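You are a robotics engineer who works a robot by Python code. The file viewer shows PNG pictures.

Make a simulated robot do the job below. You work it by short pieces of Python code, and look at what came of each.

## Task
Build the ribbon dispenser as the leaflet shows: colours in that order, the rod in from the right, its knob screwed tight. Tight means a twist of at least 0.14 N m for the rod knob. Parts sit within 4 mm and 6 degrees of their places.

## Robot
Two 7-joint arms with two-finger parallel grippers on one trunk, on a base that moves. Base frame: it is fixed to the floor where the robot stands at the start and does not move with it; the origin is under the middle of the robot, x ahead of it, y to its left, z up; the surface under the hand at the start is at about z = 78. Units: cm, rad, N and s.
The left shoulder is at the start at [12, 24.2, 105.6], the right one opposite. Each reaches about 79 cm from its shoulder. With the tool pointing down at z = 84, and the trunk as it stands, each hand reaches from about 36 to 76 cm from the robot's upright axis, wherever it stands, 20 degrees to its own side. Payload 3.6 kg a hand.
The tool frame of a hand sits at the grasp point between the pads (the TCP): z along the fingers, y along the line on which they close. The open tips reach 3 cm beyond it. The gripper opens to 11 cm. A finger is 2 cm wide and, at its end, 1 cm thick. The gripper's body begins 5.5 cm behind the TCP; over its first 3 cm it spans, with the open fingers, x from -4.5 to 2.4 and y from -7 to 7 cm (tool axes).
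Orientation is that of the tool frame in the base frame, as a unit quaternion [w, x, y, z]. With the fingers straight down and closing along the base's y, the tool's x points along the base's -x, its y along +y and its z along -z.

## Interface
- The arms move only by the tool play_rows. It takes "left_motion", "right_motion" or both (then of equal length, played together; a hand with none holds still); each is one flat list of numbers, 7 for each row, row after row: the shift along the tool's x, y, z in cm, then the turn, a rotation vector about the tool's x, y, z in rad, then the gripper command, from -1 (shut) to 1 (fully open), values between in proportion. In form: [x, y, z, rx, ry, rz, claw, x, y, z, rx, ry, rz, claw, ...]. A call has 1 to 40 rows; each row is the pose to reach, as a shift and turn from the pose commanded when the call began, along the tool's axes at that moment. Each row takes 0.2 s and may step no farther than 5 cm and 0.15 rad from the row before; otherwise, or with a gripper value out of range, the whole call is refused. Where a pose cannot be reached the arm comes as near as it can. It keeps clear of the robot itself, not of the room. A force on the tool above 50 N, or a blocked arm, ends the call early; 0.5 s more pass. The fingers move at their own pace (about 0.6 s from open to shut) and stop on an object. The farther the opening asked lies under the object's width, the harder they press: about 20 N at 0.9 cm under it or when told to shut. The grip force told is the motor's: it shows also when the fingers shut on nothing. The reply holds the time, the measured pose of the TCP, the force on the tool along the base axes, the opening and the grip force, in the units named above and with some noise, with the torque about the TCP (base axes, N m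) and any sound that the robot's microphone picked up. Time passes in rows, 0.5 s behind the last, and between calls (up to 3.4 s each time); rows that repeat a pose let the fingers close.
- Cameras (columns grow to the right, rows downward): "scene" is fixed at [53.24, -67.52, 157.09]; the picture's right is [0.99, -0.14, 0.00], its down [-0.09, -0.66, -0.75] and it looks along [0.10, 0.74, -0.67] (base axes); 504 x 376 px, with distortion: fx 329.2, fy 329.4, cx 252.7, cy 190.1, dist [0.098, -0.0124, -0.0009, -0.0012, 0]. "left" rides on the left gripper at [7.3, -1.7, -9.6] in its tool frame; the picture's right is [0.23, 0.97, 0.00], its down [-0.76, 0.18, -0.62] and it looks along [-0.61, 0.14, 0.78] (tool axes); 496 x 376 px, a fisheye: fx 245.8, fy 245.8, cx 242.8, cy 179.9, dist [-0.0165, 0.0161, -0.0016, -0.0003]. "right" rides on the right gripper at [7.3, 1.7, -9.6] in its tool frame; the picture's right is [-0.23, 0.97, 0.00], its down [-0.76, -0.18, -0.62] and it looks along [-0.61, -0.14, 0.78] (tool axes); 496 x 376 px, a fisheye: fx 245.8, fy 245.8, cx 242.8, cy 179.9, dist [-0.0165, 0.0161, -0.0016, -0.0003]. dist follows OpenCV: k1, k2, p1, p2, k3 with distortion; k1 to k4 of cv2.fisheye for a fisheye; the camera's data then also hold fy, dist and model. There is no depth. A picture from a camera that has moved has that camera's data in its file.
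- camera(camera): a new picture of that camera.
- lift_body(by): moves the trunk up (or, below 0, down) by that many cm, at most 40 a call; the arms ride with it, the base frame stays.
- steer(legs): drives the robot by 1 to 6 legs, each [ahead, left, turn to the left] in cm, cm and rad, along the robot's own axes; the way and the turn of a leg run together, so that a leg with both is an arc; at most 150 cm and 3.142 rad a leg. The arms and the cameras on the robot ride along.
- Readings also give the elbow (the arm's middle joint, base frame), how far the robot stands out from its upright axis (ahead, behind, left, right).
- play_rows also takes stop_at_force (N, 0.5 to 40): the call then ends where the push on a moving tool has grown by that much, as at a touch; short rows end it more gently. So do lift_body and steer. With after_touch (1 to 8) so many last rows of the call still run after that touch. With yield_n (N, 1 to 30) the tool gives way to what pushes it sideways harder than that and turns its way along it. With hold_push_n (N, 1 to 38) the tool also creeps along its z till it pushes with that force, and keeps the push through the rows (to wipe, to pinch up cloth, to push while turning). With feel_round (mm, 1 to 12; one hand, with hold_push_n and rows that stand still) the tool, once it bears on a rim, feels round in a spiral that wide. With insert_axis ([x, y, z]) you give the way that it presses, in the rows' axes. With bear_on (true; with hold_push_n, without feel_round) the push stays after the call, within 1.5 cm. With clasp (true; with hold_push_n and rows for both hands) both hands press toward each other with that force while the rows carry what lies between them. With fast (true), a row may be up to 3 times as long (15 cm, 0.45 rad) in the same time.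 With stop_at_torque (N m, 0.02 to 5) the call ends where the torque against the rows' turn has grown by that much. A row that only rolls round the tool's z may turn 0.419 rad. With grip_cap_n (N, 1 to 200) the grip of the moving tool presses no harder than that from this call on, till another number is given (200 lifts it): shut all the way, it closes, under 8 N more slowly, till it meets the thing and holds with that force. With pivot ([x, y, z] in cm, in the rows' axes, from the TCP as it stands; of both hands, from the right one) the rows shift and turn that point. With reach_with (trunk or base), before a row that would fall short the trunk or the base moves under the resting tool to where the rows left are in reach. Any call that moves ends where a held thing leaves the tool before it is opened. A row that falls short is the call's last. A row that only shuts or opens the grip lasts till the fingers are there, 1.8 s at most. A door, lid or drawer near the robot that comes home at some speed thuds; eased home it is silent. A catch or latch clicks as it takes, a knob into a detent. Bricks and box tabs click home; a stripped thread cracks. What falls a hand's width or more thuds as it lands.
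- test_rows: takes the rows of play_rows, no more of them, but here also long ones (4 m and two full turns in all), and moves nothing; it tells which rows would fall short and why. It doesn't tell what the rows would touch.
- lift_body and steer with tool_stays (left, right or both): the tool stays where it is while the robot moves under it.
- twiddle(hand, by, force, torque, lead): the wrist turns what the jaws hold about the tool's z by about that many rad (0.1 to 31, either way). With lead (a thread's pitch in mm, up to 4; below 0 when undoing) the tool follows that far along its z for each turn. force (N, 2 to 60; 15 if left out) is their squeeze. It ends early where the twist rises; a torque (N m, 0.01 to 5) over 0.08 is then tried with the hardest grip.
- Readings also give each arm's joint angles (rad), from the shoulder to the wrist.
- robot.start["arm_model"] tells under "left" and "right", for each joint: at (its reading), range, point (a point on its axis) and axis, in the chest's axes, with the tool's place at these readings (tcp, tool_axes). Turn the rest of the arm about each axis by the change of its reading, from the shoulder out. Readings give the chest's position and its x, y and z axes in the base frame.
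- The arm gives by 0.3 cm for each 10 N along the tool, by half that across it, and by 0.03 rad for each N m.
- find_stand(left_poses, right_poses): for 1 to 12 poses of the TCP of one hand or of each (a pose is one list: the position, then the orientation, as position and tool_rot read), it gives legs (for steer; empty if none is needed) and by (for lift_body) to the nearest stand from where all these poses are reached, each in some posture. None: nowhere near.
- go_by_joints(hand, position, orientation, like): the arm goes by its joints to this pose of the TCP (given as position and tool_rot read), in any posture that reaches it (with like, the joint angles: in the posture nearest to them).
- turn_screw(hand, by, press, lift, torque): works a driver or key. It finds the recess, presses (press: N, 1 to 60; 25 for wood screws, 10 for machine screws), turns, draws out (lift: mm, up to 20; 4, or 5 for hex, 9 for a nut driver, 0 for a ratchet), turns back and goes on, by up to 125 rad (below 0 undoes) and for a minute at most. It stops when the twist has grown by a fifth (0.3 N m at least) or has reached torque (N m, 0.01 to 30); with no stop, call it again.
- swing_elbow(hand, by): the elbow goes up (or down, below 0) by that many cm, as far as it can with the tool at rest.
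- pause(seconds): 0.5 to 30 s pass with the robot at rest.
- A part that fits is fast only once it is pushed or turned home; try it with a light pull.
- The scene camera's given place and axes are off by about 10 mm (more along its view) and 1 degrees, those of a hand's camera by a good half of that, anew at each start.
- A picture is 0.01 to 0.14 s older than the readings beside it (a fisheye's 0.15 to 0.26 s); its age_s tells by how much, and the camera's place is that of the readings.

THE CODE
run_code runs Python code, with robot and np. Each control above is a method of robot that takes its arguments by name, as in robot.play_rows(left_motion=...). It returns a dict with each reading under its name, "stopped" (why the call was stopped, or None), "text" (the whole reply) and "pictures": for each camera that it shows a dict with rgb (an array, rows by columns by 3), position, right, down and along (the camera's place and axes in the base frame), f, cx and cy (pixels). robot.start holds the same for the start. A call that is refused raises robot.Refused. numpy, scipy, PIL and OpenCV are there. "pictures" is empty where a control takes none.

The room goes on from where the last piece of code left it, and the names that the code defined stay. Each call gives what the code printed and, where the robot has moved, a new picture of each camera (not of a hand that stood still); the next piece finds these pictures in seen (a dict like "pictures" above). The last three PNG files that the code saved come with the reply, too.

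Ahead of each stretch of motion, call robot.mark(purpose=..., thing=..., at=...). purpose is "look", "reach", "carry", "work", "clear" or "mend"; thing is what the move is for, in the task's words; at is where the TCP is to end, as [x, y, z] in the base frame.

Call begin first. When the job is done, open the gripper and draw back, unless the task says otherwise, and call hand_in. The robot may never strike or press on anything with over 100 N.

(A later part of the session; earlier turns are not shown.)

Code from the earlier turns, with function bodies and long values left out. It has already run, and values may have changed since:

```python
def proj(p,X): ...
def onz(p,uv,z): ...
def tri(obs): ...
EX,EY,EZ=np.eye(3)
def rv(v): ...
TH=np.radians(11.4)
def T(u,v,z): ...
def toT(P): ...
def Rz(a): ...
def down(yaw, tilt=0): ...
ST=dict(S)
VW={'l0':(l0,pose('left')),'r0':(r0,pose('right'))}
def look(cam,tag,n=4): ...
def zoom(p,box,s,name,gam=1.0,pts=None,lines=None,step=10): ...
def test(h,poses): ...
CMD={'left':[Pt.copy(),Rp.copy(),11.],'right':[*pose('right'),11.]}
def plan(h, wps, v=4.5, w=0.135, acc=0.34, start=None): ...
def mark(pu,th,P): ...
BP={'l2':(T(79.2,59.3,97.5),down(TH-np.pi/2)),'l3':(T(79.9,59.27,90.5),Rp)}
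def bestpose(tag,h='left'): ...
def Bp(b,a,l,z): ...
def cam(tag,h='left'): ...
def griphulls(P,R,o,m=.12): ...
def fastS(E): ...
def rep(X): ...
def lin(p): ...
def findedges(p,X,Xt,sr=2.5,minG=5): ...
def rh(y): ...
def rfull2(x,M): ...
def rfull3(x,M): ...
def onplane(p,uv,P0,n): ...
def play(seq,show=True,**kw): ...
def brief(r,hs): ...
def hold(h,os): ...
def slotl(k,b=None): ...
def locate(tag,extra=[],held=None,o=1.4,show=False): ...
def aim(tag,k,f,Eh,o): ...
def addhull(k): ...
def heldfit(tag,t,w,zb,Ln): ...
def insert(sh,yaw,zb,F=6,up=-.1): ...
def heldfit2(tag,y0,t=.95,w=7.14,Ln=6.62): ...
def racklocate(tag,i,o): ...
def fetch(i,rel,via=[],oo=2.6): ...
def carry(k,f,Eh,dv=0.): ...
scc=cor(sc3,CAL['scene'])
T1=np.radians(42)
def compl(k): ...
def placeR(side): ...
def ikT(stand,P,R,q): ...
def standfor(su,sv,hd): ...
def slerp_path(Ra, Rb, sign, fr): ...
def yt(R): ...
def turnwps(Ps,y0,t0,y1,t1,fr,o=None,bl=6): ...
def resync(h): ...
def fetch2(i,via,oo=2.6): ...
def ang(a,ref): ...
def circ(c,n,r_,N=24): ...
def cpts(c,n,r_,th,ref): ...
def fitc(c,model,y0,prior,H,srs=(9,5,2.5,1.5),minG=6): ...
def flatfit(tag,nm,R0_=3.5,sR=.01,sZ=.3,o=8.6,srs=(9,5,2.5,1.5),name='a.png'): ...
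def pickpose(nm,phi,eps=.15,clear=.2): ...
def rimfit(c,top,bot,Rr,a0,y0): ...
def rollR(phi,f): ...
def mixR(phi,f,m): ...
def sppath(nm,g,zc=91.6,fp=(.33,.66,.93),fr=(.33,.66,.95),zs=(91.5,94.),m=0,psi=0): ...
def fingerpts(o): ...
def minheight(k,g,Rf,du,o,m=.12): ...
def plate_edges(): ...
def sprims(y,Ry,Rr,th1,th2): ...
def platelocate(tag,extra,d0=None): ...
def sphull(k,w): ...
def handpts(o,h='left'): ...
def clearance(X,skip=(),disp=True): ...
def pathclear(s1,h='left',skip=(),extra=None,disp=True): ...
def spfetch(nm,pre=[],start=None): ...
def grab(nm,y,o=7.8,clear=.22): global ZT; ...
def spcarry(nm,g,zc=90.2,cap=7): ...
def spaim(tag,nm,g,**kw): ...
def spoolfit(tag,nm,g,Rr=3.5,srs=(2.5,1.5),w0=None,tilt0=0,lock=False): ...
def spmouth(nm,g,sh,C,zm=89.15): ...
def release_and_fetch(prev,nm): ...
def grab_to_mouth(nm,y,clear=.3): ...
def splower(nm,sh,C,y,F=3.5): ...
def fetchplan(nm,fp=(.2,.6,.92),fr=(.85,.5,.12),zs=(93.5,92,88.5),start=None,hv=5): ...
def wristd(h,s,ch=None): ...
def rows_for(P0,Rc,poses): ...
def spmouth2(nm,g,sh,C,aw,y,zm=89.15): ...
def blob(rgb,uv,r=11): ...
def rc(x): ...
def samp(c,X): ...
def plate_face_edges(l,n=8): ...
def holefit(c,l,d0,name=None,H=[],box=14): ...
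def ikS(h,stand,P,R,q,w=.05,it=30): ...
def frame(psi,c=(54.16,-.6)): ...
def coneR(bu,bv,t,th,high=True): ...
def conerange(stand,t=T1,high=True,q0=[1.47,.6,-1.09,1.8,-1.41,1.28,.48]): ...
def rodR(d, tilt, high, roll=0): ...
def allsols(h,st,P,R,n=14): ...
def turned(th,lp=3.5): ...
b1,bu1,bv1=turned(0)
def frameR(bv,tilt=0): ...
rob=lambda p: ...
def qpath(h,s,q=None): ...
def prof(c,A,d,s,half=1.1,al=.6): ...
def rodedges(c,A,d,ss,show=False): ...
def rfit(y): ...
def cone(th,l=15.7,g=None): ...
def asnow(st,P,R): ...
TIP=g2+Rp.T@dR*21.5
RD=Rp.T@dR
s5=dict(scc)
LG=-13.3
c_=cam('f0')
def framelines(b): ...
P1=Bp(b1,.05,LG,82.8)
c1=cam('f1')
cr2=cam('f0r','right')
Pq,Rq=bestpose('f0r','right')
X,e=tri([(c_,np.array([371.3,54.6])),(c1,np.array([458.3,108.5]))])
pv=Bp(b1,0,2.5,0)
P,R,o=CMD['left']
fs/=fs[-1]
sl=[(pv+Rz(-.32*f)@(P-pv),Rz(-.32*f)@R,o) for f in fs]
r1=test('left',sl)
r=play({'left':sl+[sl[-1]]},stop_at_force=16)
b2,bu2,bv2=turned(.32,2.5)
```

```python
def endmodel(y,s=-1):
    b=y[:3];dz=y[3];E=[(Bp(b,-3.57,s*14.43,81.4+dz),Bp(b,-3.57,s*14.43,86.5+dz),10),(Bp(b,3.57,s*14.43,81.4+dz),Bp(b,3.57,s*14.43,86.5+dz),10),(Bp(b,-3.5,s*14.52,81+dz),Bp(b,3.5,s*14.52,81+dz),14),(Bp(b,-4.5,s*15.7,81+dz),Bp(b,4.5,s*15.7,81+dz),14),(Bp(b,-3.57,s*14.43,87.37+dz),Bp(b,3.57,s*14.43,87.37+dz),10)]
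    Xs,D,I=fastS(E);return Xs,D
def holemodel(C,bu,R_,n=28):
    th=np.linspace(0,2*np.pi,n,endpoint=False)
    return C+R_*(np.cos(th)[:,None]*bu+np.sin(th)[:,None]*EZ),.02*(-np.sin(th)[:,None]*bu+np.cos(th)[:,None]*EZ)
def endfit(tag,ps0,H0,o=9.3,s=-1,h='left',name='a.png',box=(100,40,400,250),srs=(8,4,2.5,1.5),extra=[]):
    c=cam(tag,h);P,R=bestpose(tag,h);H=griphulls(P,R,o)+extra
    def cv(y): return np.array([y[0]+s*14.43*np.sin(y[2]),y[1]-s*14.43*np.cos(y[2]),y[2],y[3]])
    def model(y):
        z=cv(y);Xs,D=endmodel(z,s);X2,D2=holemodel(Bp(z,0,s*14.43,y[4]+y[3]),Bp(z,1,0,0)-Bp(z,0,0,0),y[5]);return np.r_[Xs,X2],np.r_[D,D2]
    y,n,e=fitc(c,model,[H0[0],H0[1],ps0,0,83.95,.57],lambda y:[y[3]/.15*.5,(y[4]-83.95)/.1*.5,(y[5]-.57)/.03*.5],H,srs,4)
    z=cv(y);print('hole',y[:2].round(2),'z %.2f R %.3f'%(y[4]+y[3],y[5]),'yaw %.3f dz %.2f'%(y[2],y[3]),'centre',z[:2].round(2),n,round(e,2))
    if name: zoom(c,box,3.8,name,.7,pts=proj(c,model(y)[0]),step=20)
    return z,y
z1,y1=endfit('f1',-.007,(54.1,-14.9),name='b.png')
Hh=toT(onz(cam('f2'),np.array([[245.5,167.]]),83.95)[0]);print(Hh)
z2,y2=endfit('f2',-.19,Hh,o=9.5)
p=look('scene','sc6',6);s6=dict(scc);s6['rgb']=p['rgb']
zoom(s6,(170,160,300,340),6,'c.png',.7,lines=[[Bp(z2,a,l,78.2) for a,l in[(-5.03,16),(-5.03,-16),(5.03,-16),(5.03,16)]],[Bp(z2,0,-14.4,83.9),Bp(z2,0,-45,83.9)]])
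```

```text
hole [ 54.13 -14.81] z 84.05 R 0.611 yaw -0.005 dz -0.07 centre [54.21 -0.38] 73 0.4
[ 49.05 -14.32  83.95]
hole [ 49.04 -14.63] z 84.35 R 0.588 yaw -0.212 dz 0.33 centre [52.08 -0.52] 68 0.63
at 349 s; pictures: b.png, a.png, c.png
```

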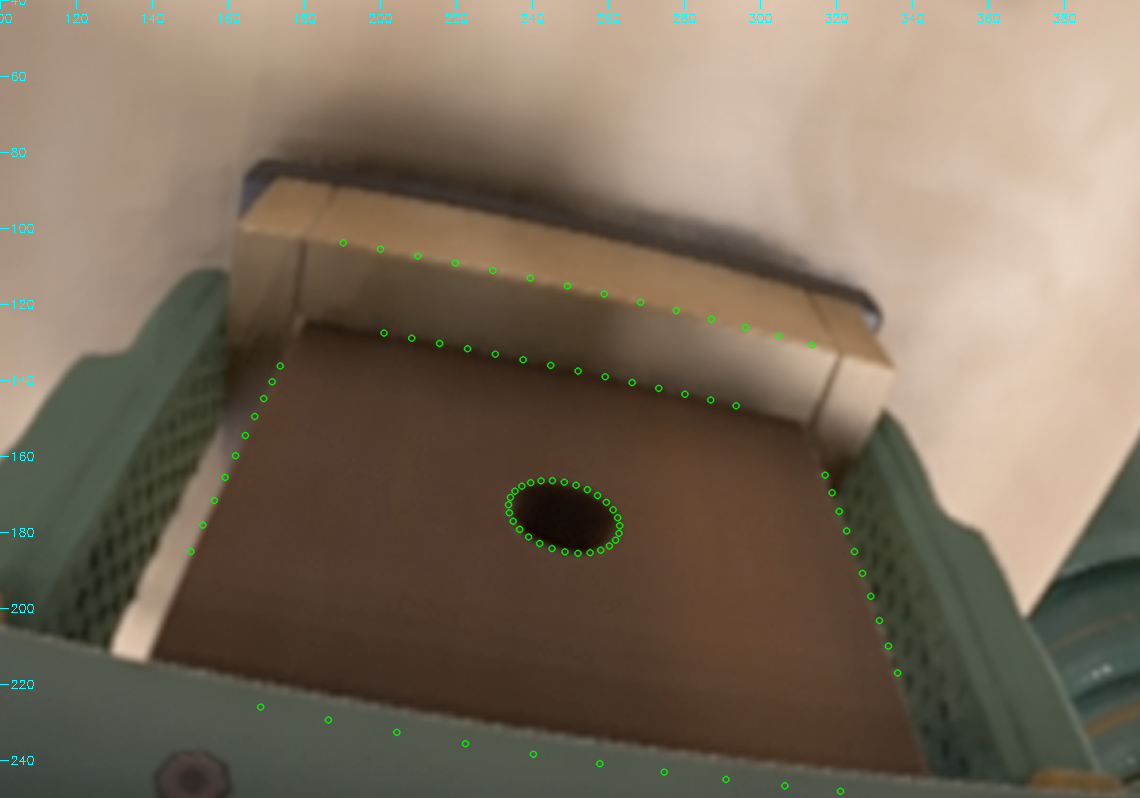

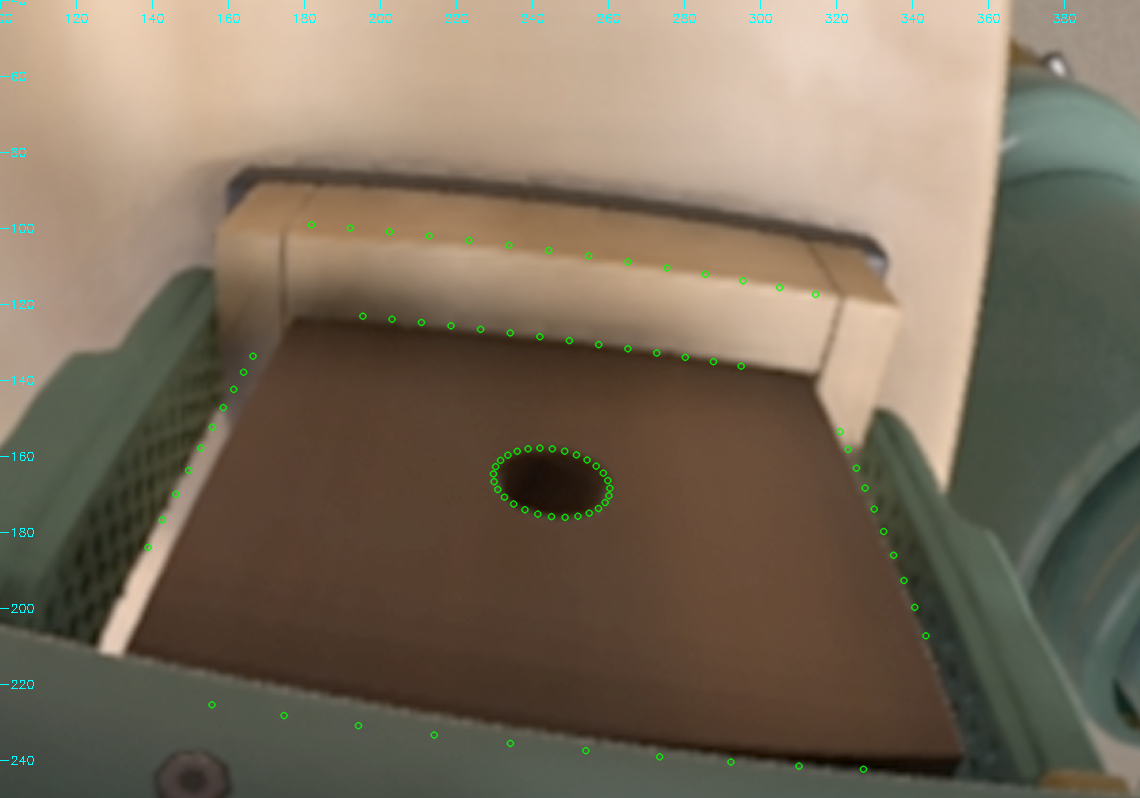

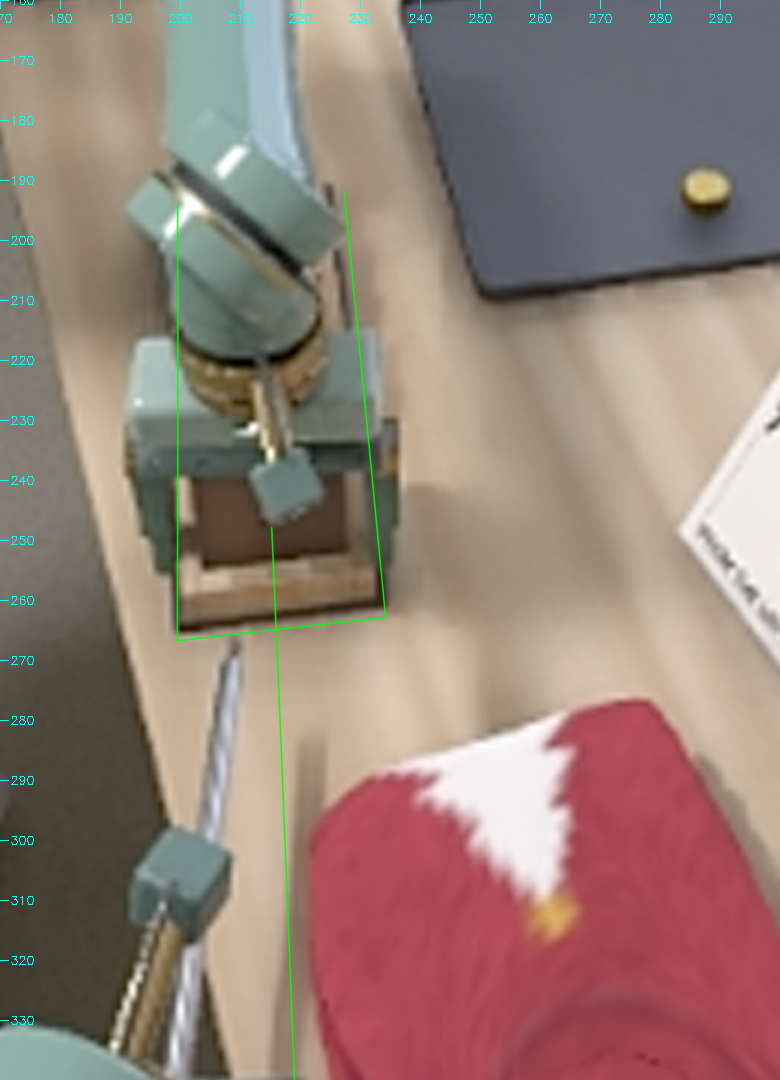

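```python
def frameH(H,ps,s=-1): return frame(ps,(H[0]+s*14.43*np.sin(ps),H[1]-s*14.43*np.cos(ps)))
b2,bu2,bv2=frameH((48.2,-14.15),-.222);Ri=rodR(bv2,.5,True)
TIP=TIP+Rq.T@T(.3,-.15,0)   # from the triangulation
P,R,o=CMD['left'];sl=plan('left',[(P-.95*bu2,Rz(.05)@R,o)],v=.25,w=.02,acc=.4)
Pr=Bp(b2,0,-18.3,84.1)-Ri@TIP;sr_=plan('right',[(Pr,Ri,0)],v=.8,w=.03,acc=.3);print(len(sl),len(sr_),toT(Pr))
r=play({'left':sl,'right':sr_+[sr_[-1]]*2},stop_at_force=16)
look('left','f3',8);BP['f3']=tuple(CMD['left'][:2]);look('right','f3r',4);BP['f3r']=tuple(CMD['right'][:2]);c3=cam('f3')
Hh=toT(onz(c3,np.array([[246,172.]]),84)[0]);print(Hh)
zoom(c3,(140,0,380,250),4.5,'a.png',.7,step=20)
p=look('scene','sc7',6);s7=dict(scc);s7['rgb']=p['rgb']
zoom(s7,(170,160,300,340),6,'c.png',.7,lines=[[Bp(b2,a,l,78.2) for a,l in[(-5.03,16),(-5.03,-16),(5.03,-16),(5.03,16)]]])
```

```text
6 8 [ 42.12 -39.58  85.59]
t 352.2 stopped: 
   left T [ 48.55 -12.97  82.66] F [ 7.87 -6.16  0.01] M [ 0.03  0.05 -0.06] open 9.35 20.6 q [ 1.74 -0.19 -1.57  1.26 -2.29  1.89 -0.65]
   right T [ 42.14 -39.38  85.51] F [ 0.05  0.06 -0.85] M [ 0.   -0.03  0.04] open 0.93 19.7 q [ 2.11  1.23 -2.02  1.49 -1.44  1.61 -2.06]
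[ 48.11 -13.94  84.  ]
at 352 s; pictures: scene, right, left, a.png, c.png
```

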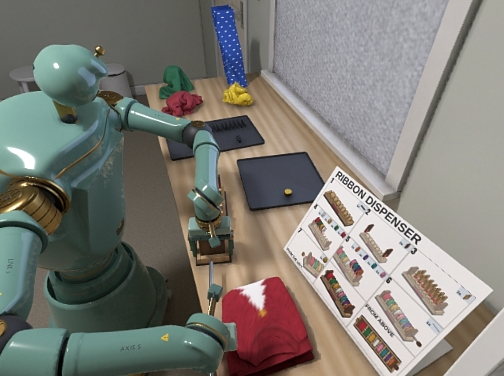

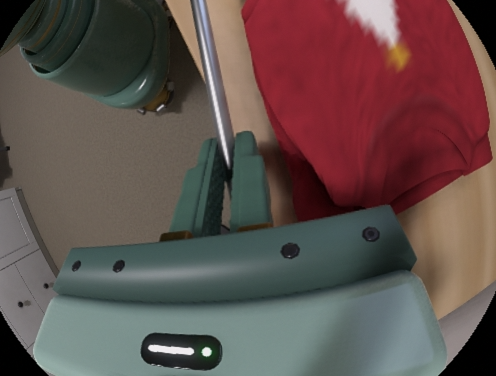

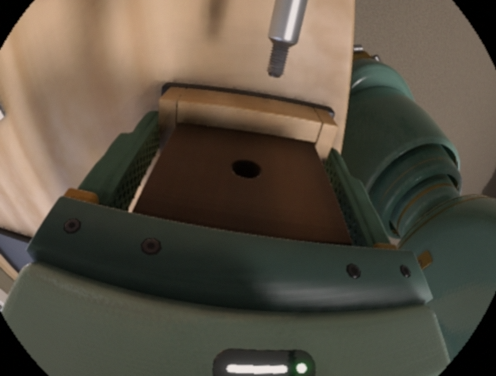

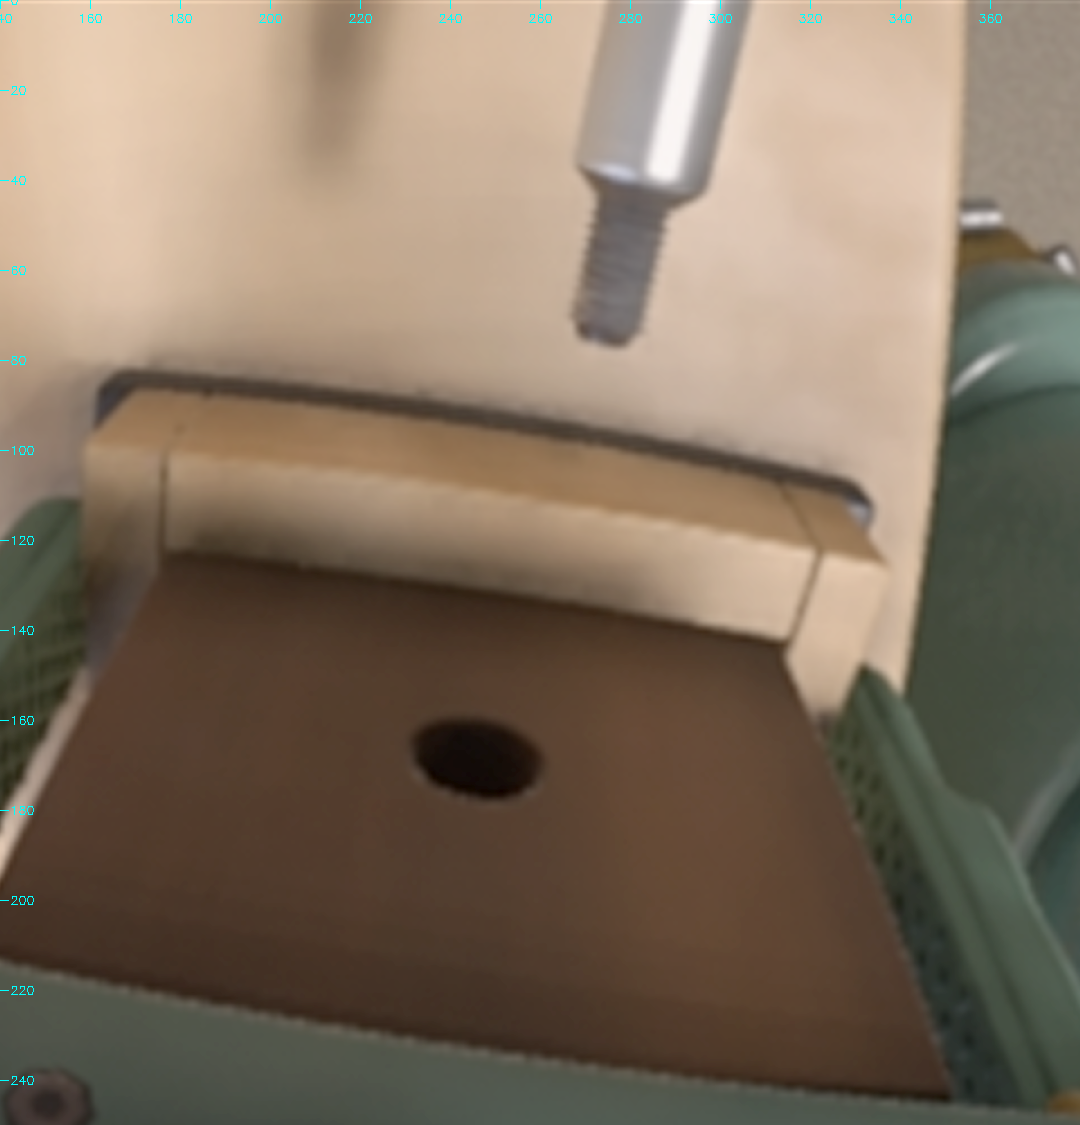

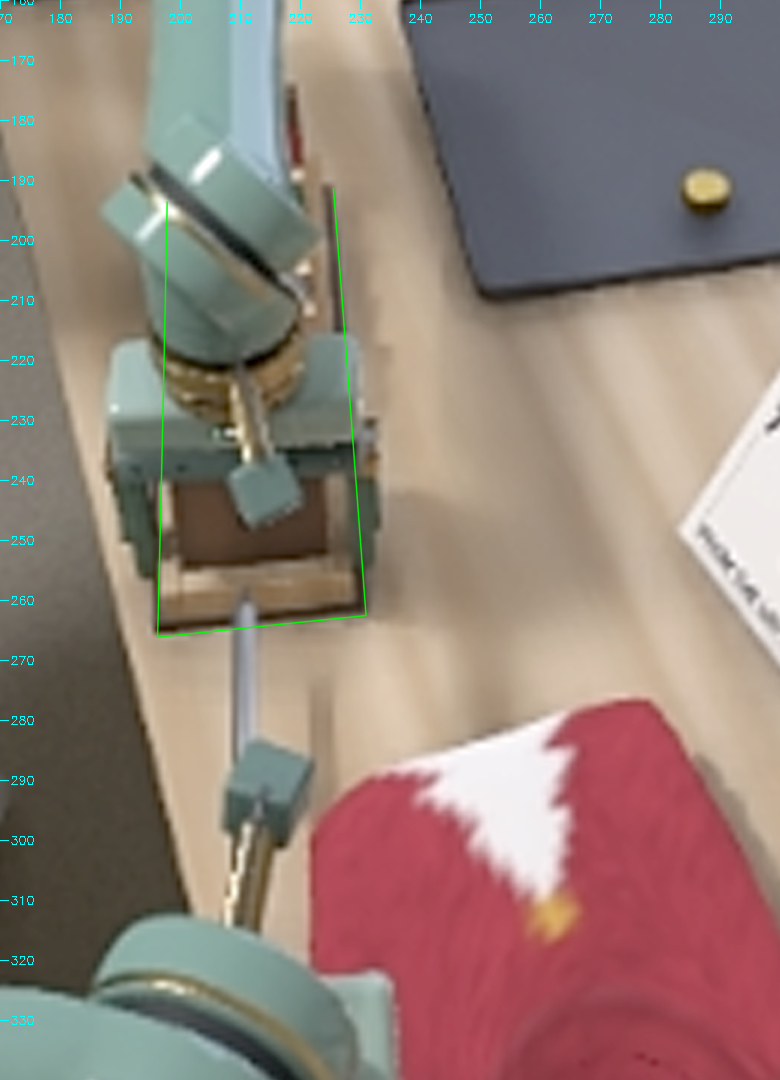

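```python
Hh=toT(onz(c3,np.array([[246,168.5]]),84.05)[0])
z3,y3=endfit('f3',-.215,Hh,o=9.4,srs=(3,2,1.5),name='b.png')
def rodmodel(c,Tp_,d,Rs=.5,smax=3.2,sh=1.33):
    X=[];D=[]
    for s,r in[(s,Rs) for s in np.linspace(sh+.15,smax,12)]:
        C=Tp_-s*d;v=C-c['position'];v-=(v@d)*d;L_=np.linalg.norm(v);v/=L_;w=np.cross(d,v);k=r/L_
        for sg in(-1,1): X.append(C+r*(sg*w*np.sqrt(1-k*k)-v*k));D.append(d*.02)
    v=Tp_-c['position'];v-=(v@d)*d;v/=np.linalg.norm(v);w=np.cross(d,v);fw=np.sign((Tp_-c['position'])@d)
    for th in np.linspace(-.7,.7,5): X.append(Tp_+.23*(np.sin(th)*w-fw*np.cos(th)*v));D.append(.02*(np.cos(th)*w+fw*np.sin(th)*v))
    return np.array(X),np.array(D)
def tipfit(tag,tagr,sz=.5,name='a.png',smax=2.6):
    c=cam(tag);Pq,Rq=bestpose(tagr,'right');T0=Pq+Rq@TIP;d=Rq@RD
    y,n,e=fitc(c,lambda y:rodmodel(c,y[:3],rv(y[3]*EZ)@d,.5,smax),[*T0,0],lambda y:[(y[2]-T0[2])/sz*.5,y[3]/.01*.5],[],(7,3,1.5,1.5),6)
    print('tip',toT(y[:3]),'pred',toT(T0),'yaw corr %.3f'%y[3],'dir',toT(d).round(3).tolist(),n,round(e,2))
    if name:
        uv=proj(c,y[:3])[0];zoom(c,(uv[0]-45,max(uv[1]-85,0),uv[0]+55,uv[1]+25),8,name,.8,pts=proj(c,rodmodel(c,y[:3],rv(y[3]*EZ)@d,.5,smax)[0]))
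    return y[:3],d
Tt,d=tipfit('f3','f3r')
b2,bu2,bv2=frameH(y3[:2],y3[2]);Hc=Bp(b2,0,-14.43,y3[3]+y3[4]);print('tip-hole a,l,z',(Tt-Hc)@bu2,(Tt-Hc)@bv2,(Tt-Hc)[2])
```

```text
hole [ 48.09 -14.18] z 84.05 R 0.612 yaw -0.214 dz -0.07 centre [51.15 -0.08] 73 0.34
numpy/_core/fromnumeric.py:3860: RuntimeWarning: Mean of empty slice.
  return _methods._mean(a, axis=axis, dtype=dtype,
numpy/_core/_methods.py:144: RuntimeWarning: invalid value encountered in scalar divide
  ret = ret.dtype.type(ret / rcount)
tip [ 47.97 -15.59  84.09] pred [ 47.49 -17.93  84.09] yaw corr 0.000 dir [0.227, 0.974, 0.0] 0 nan
tip-hole a,l,z 0.1810138078820248 -1.3957321870435253 0.04080749122502425
at 352 s; pictures: b.png, a.png
```

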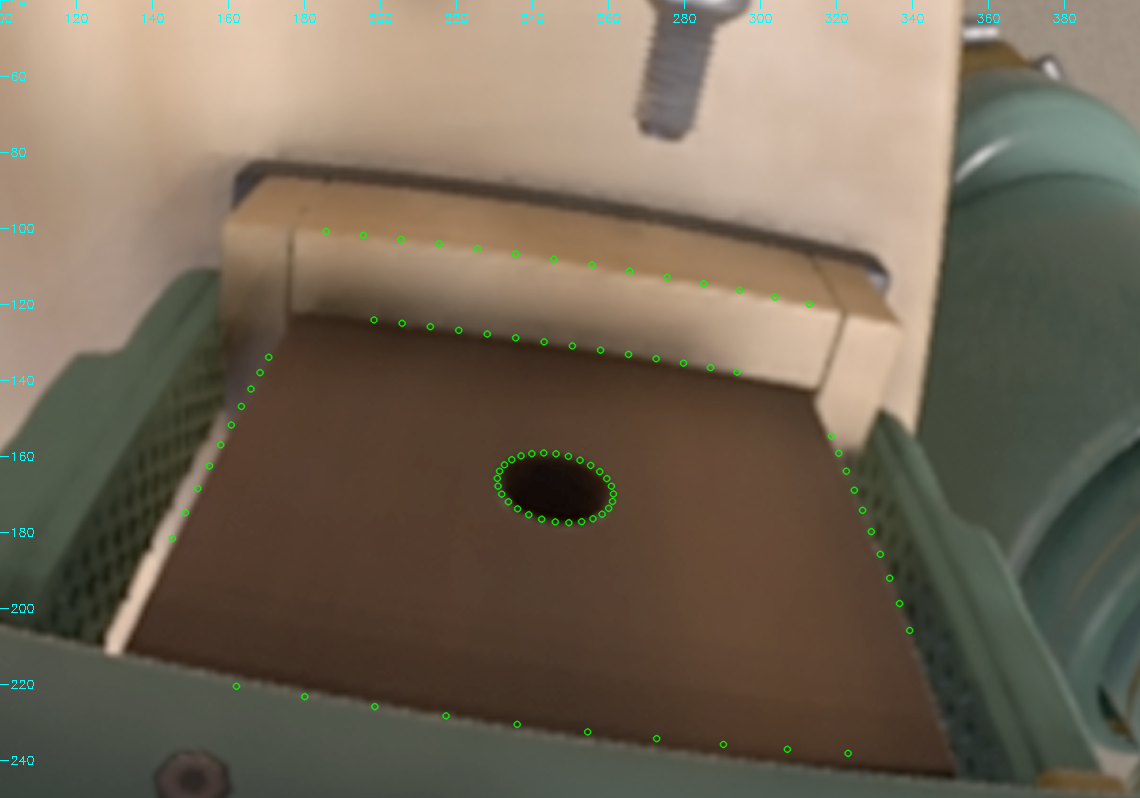

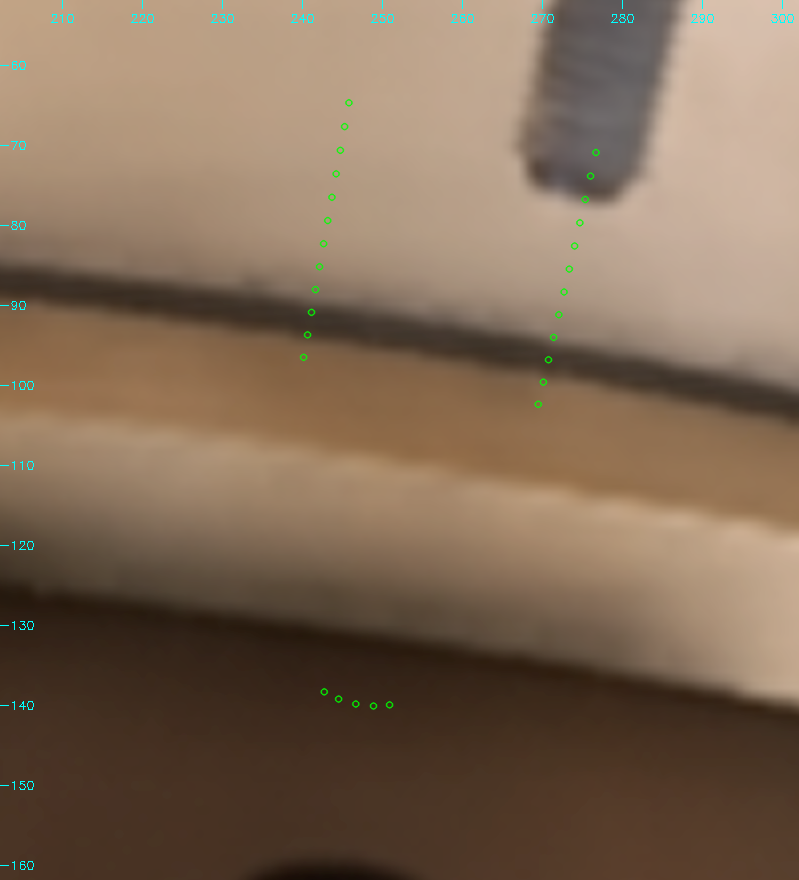

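```python
def tipfit(tag,tagr,uv0=None,sz=.5,name='a.png',smax=2.6,srs=(3,2,1.5,1.5)):
    c=cam(tag);Pq,Rq=bestpose(tagr,'right');Tq=Pq+Rq@TIP;d=Rq@RD;T0=Tq if uv0 is None else onz(c,np.array([uv0],float),Tq[2])[0]
    y,n,e=fitc(c,lambda y:rodmodel(c,y[:3],rv(y[3]*EZ)@d,.5,smax),[*T0,0],lambda y:[(y[2]-T0[2])/sz*.5,y[3]/.01*.5,(y[:3]-T0)@d/.3*.5],[],srs,6)
    print('tip',toT(y[:3]),'pred',toT(Tq),'yaw corr %.3f'%y[3],'dir',toT(d).round(3).tolist(),n,round(e,2))
    if name:
        uv=proj(c,y[:3])[0];zoom(c,(uv[0]-45,max(uv[1]-85,0),uv[0]+55,uv[1]+25),8,name,.8,pts=proj(c,rodmodel(c,y[:3],rv(y[3]*EZ)@d,.5,smax)[0]))
    return y[:3],d
Tt,d=tipfit('f3','f3r',(274.7,75.5))
print('tip-hole a,l,z',(Tt-Hc)@bu2,(Tt-Hc)@bv2,(Tt-Hc)[2])
zoom(s7,(190,235,235,290),16,'b.png',.8,pts=proj(s7,np.array([Tt,Tt-1.33*d,Tt-8*d,Hc,Bp(b2,-3.57,-14.5,81),Bp(b2,3.57,-14.5,81),Bp(b2,-4.6,-15.7,81),Bp(b2,4.6,-15.7,81)])),step=5)
```

```text
tip [ 46.94 -17.73  83.69] pred [ 47.49 -17.93  84.09] yaw corr -0.001 dir [0.227, 0.974, 0.0] 27 0.07
tip-hole a,l,z -0.3714387443138443 -3.711807253694713 -0.3648665728894258
at 352 s; pictures: a.png, b.png
```

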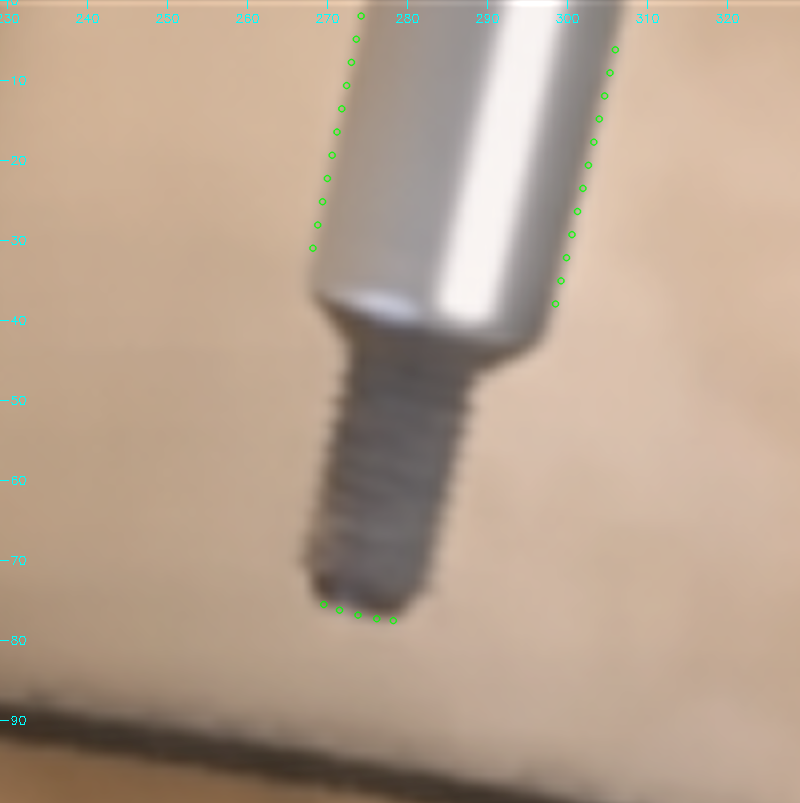

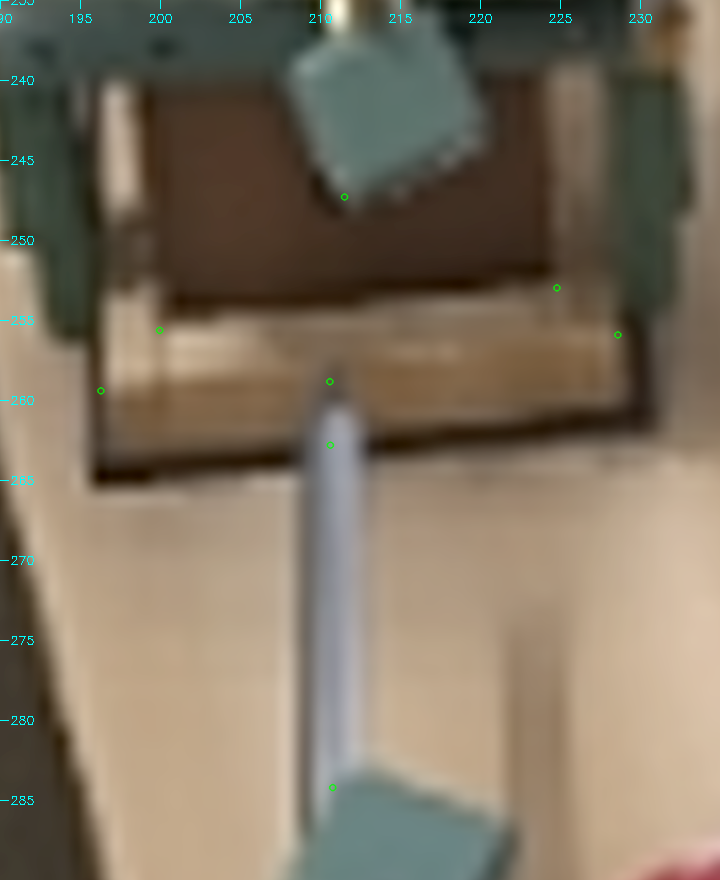

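```python
Pq,Rq=bestpose('f3r','right');TIP=Rq.T@(Tt-Pq)
P,R,_=CMD['right'];w=np.cross(d,bv2);R1=rv(w)@R;tipc=P+R@TIP;P1=tipc+(Hc-.45*bv2-Tt)-R1@TIP
mark('work','rod',P1+19*bv2)
r=play({'right':plan('right',[(P1,R1,0)],v=.7,acc=.35)+[(P1,R1,0)]})
look('left','f4',8);BP['f4']=tuple(CMD['left'][:2]);look('right','f4r',4);BP['f4r']=tuple(CMD['right'][:2]);VW['f4']=(VW['f4'][0],VW['f3'][1])
Tt,d=tipfit('f4','f4r',None,smax=5.5,srs=(5,3,1.5,1.5),name=None)
print('tip-hole a,l,z',(Tt-Hc)@bu2,(Tt-Hc)@bv2,(Tt-Hc)[2])
c4=cam('f4');zoom(c4,(200,0,320,200),5.5,'a.png',.6,pts=proj(c4,np.r_[rodmodel(c4,Tt,d,.5,5.5)[0],holemodel(Hc,bu2,.61)[0]]))
```

```text
t 353.9 stopped: 
   right T [ 43.58 -36.64  85.96] F [ 0.67  0.27 -0.4 ] M [-0.   -0.01  0.01] open 0.93 19.8 q [ 2.14  1.19 -2.05  1.56 -1.41  1.55 -1.97]
tip [ 47.92 -14.85  84.09] pred [ 48.01 -14.66  84.09] yaw corr -0.004 dir [0.21, 0.978, 0.001] 26 0.12
tip-hole a,l,z -0.02678888971337412 -0.6890290319795204 0.0414758091049805
at 354 s; pictures: scene, right, a.png
```

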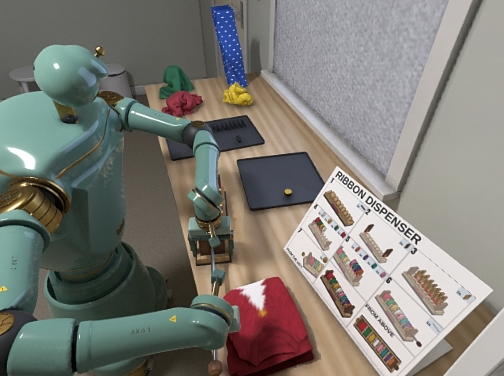

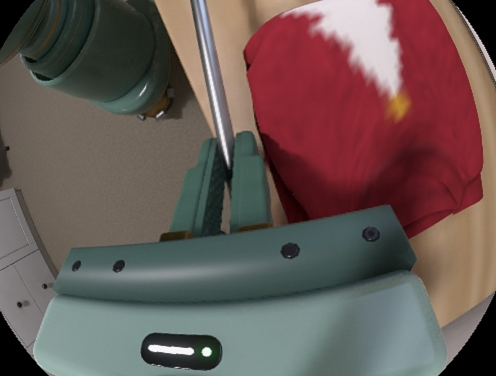

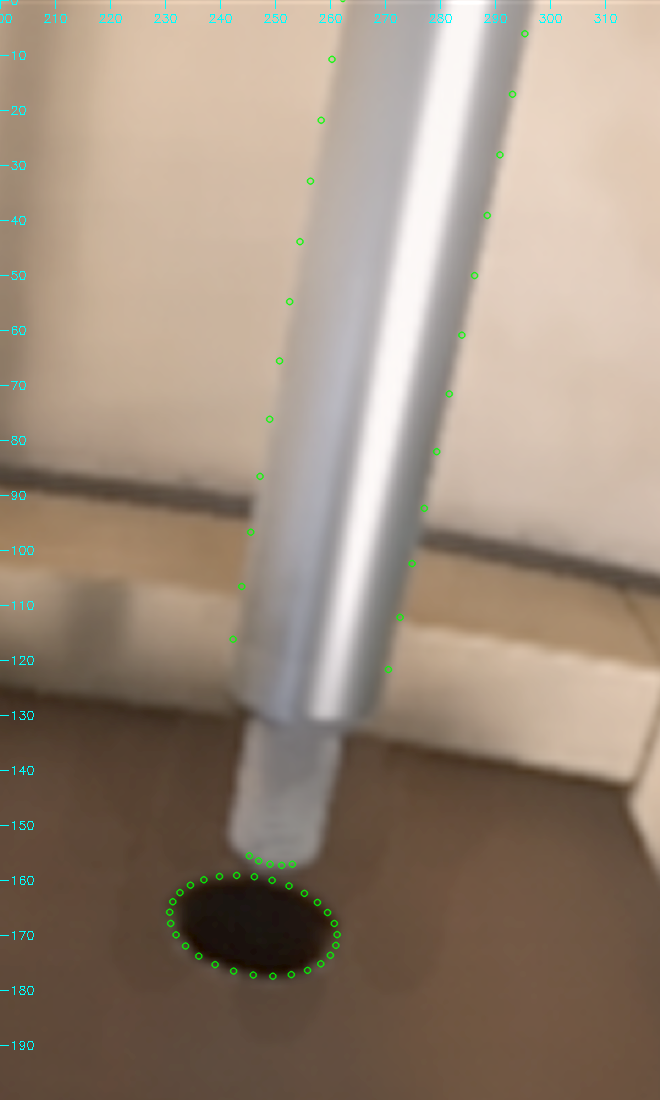

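```python
P,R,_=CMD['right'];cor_=.03*bu2-.03*EZ
ss=np.cumsum([.2,.3,.35,.35,.35,.35,.35,.35,.4,.45,.5,.5,.5,.5,.5,.4,.2])
r=play({'right':[(P+cor_+s*bv2,R,0) for s in ss]},stop_at_force=3.5)
print('advanced',(np.array(ST['right_position'])-P)@bv2)
look('left','f5',6);BP['f5']=tuple(CMD['left'][:2]);VW['f5']=(VW['f5'][0],VW['f3'][1]);look('right','f5r',4);BP['f5r']=tuple(CMD['right'][:2])
c5=cam('f5');zoom(c5,(200,80,300,200),8,'a.png',.55)
```

```text
t 357.7 stopped: 
   right T [ 44.86 -30.25  85.93] F [ 0.31 -1.49 -0.7 ] M [-0.08  0.02  0.  ] open 0.93 19.2 q [ 2.11  1.16 -2.    1.74 -1.42  1.42 -1.72]
advanced 6.4275617823273565
at 358 s; pictures: scene, right, a.png
```

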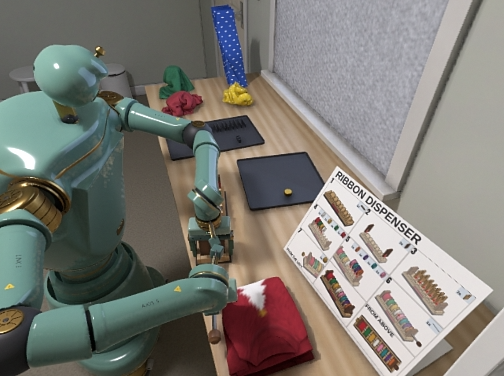

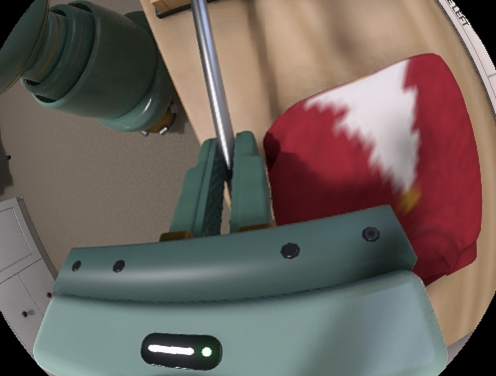

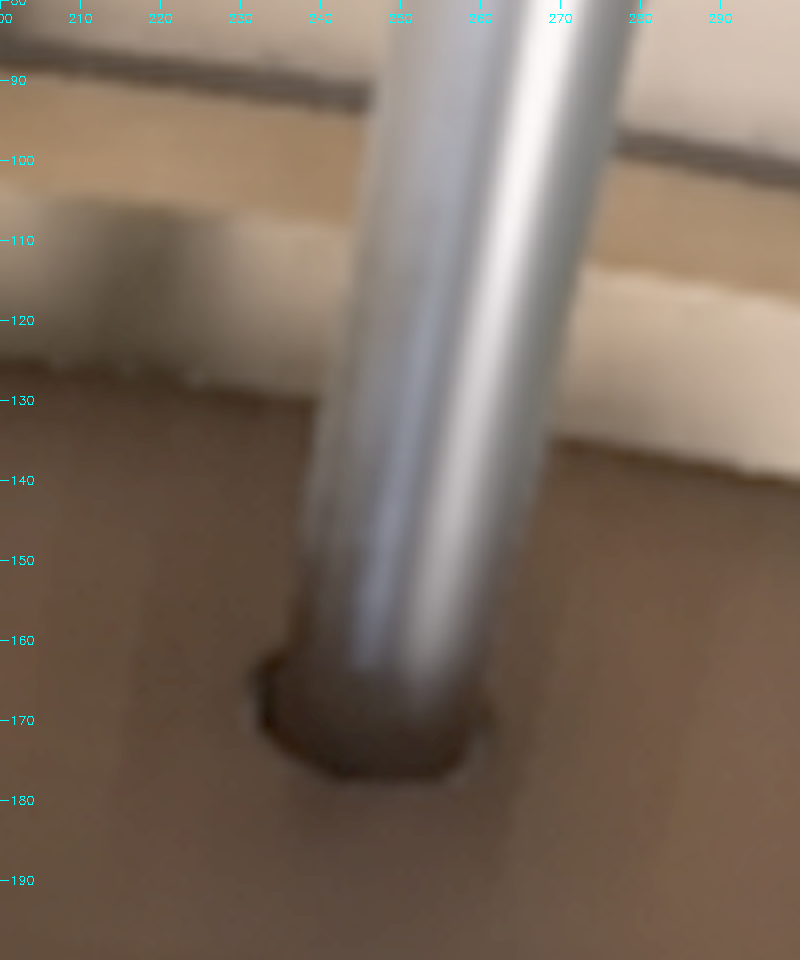

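```python
KN=T(80.55,5.2,78.15);PHK=TH-1.45;Rk=down(PHK,T1)
def knobpick(c,clear=.3,eps=0):
    h=np.array([np.cos(PHK),np.sin(PHK),0]);Lw=c-eps*h+clear*EZ;return Lw-.96*Rk[:,0]-3*Rk[:,2]
Pk=knobpick(KN);Ph=Pk+4.5*EZ;P,R,_=CMD['left'];P=P+T(.11,-.09,0)
def rpath(Ra,Rb,f,sg):
    # lean by the short way, roll about the tool's z in the sense sg
    za,zb=Ra[:,2],Rb[:,2];w=np.cross(za,zb);w=w/np.linalg.norm(w)*np.arccos(np.clip(za@zb,-1,1));D=(rv(w)@Ra).T@Rb;ro=np.arctan2(D[1,0],D[0,0])
    if ro*sg<0: ro+=sg*2*np.pi
    return rv(w*f)@Ra@rv([0,0,ro*f])
for sg in(1,-1):
    P1=P+9.5*EZ;mid=[P1+(Ph-P1)*f for f in(.1,.5,.88)]
    for m_,z in zip(mid,(95,94.5,89.5)): m_[2]=z
    wps=[(P1,R,11,2.5)]+[(m_,rpath(R,Rk,f,sg),o,6) for m_,f,o in zip(mid,(.1,.5,.9),(10,7,5))]+[(Ph,Rk,4.8)]
    s1=plan('left',wps,v=3.6,w=.147,start=[P,R,11]);print(sg,len(s1));r1=test('left',s1+[(Pk,Rk)]);print(qpath('left',s1)[::5].round(2))
    if 'every' in r1['text']: sbest=s1
```

```text
1 24
left hand would fall short: row 19, 20, 21, 22, 23, 24, 25 (row 19: joint 7 at its end (1 is at the shoulder); short by 0.9 cm and 0.07 rad; another posture of the arm reaches the last pose; with reach_with the robot looks for a place from which the rows are in reach)
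[[  1.77  -0.19  -1.56   1.27  -2.27   1.91  -0.64   0.    52.63  15.67 103.3 ]
 [  2.    -0.03  -1.49   1.36  -2.11   1.94  -1.05   0.    55.18  20.14 110.4 ]
 [  1.98   0.26  -1.51   1.52  -2.05   1.67  -1.76   0.    58.2   28.38 109.75]
 [  1.9    0.49  -1.51   1.52  -1.95   1.4   -2.59   0.    59.01  35.47 107.29]
 [  1.86   0.61  -1.63   1.34  -1.56   1.06  -3.    18.28  58.66  39.49 105.78]]
-1 30
every row is in reach
[[  1.77  -0.19  -1.56   1.27  -2.27   1.91  -0.64   0.    52.62  15.67 103.28]
 [  1.95  -0.07  -1.44   1.33  -2.2    2.03  -0.42   0.    54.72  18.98 109.16]
 [  1.84   0.14  -1.3    1.43  -2.26   1.97   0.18   0.    57.5   24.76 106.04]
 [  1.72   0.31  -1.17   1.51  -2.35   1.89   0.77   0.    58.59  30.14 102.69]
 [  1.56   0.41  -0.99   1.43  -2.33   1.79   1.25   0.    58.24  33.81  98.73]
 [  1.4    0.46  -0.8    1.34  -2.33   1.66   1.77   0.    57.11  36.11  95.02]]
at 358 s; pictures: scene
```

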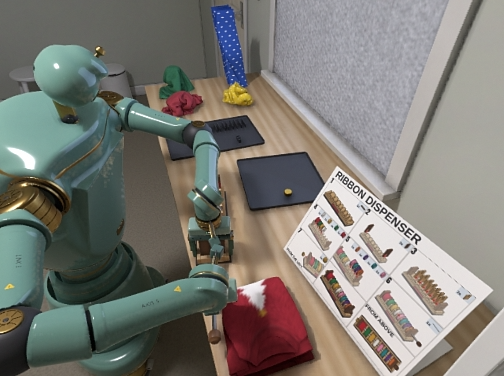

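```python
def dispclear(X,b=None):
    b=b2 if b is None else b;o=Bp(b,0,0,0);bu=Bp(b,1,0,0)-o;bv=Bp(b,0,1,0)-o;t=np.c_[(X-o)@bu,(X-o)@bv,X[:,2]]
    bd=lambda lo,hi:np.linalg.norm(np.maximum(np.maximum(np.array(lo)-t,t-np.array(hi)),0),axis=1).min()
    return min(bd((-3.6,-14.43,70),(3.6,14.43,87.55)),bd((-4.62,-15.7,70),(4.62,15.7,81)),bd((-5.1,-16.1,70),(5.1,16.1,78.5))),X[:,2].min()-77.8
print([round(dispclear(p+handpts(o)@R_.T)[0],1) for p,R_,o in sbest])
mark('clear','ribbon dispenser base',P+9.5*EZ)
r=play({'left':[(P,R,11)]*2+sbest[:4]})
mark('reach','rod knob',Pk)
r=play({'left':sbest[4:]+[sbest[-1]]})
look('left','k0',8);BP['k0']=tuple(CMD['left'][:2]);ck=cam('k0');uv=proj(ck,KN+EZ)[0]
zoom(ck,(uv[0]-45,uv[1]-45,uv[0]+45,uv[1]+45),10,'a.png',.6)
```

```text
[np.float64(0.8), np.float64(1.8), np.float64(1.8), np.float64(2.3), np.float64(3.1), np.float64(3.9), np.float64(4.2), np.float64(4.4), np.float64(4.6), np.float64(4.7), np.float64(5.0), np.float64(5.6), np.float64(6.6), np.float64(7.8), np.float64(8.5), np.float64(8.9), np.float64(9.3), np.float64(9.7), np.float64(10.2), np.float64(10.5), np.float64(10.5), np.float64(10.8), np.float64(11.1), np.float64(11.6), np.float64(12.2), np.float64(12.6), np.float64(13.2), np.float64(14.1), np.float64(14.9), np.float64(15.2)]
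t 359.3 stopped: 
   left T [ 49.1  -12.64  92.34] F [ 0.29  0.45 -0.2 ] M [-0.01  0.03  0.  ] open 10.93 0.0 q [ 1.94 -0.18 -1.47  1.25 -2.21  2.05 -0.69]
t 365.5 stopped: 
   left T [80.47  6.58 85.71] F [ 0.96 -0.3  -0.5 ] M [0. 0. 0.] open 4.87 0.1 q [ 1.28  0.38 -0.53  1.14 -2.45  1.67  1.9 ]
at 366 s; pictures: scene, left, a.png
```

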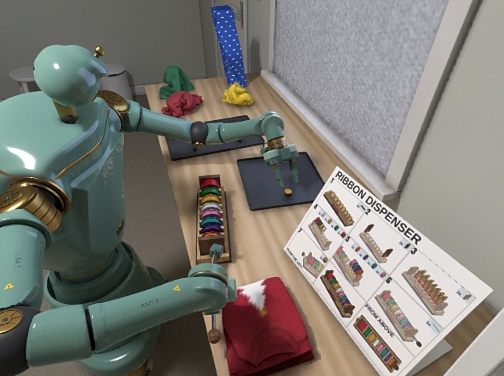

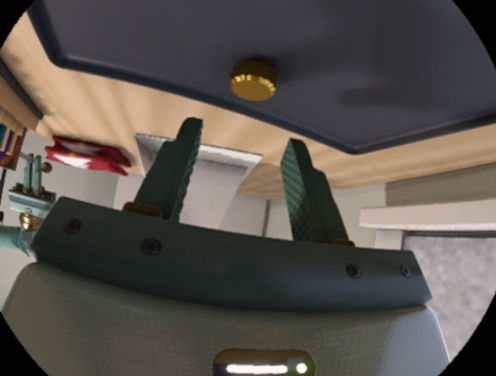

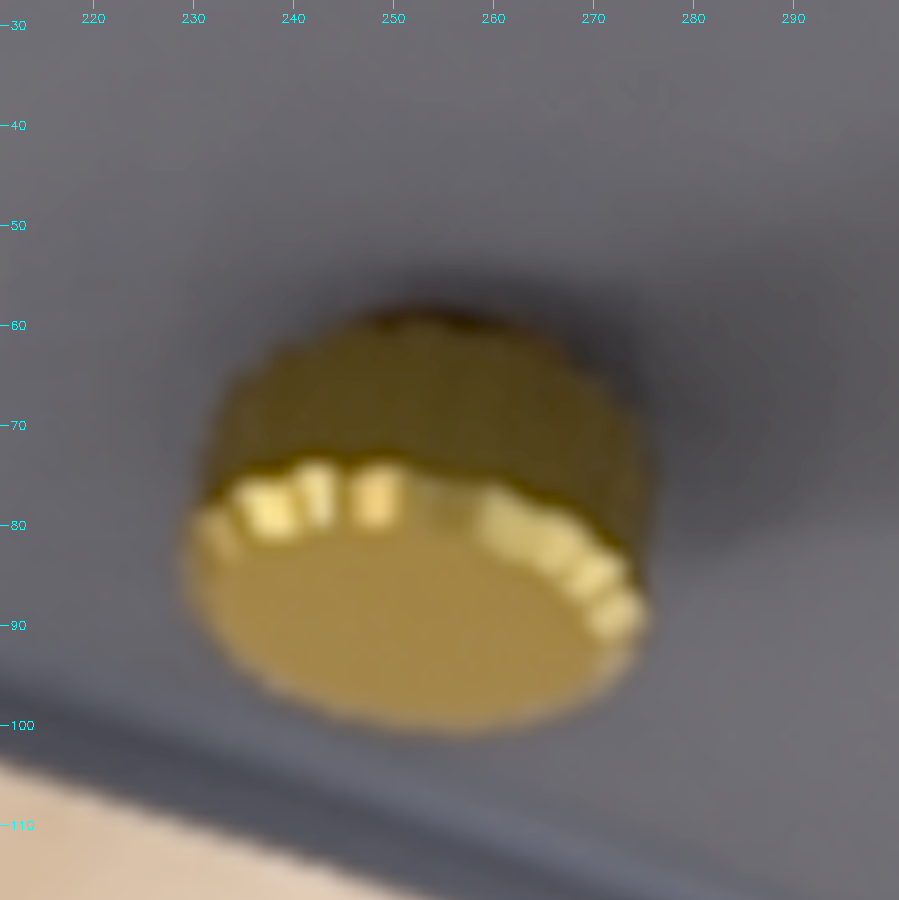

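```python
p=look('scene','sc8',10);s8=dict(scc);s8['rgb']=p['rgb']
def scenefit(c,b0,name=None):
    def model(y):
        b=y[:3];E=[(Bp(b,-3.57,14.43,87.37),Bp(b,3.57,14.43,87.37),8),(Bp(b,-3.57,14.43,84),Bp(b,-3.57,14.43,87.3),3),(Bp(b,3.57,14.43,84),Bp(b,3.57,14.43,87.3),3)]
        E+=[(Bp(b,s*y[3],-16,77.9),Bp(b,s*y[3],16,77.9),24) for s in(-1,1)]+[(Bp(b,-5,-y[4],77.85),Bp(b,5,-y[4],77.85),10)]
        return fastS(E)[:2]
    y,n,e=fitc(c,model,[*b0,5.05,15.9],lambda y:[],[],(1.5,1.2,1.2),8);print(y.round(3),n,round(e,2))
    if name: zoom(c,(185,165,255,275),9,name,.7,pts=proj(c,model(y)[0]))
    return y
ya=scenefit(s5,[54.2,-.3,-.007]);yb=scenefit(s8,b2,'a.png');print('turn',yb[2]-ya[2],'centre moved',yb[:2]-ya[:2],ST['left_elbow'])
```

```text
[54.14  0.07 -0.02  5.09 16.72] 51 0.32
[51.18  0.42 -0.22  4.75 16.06] 63 0.14
turn -0.20200810001273994 centre moved [-2.96  0.35] [47.63, 45.18, 92.01]
at 366 s; pictures: a.png
```

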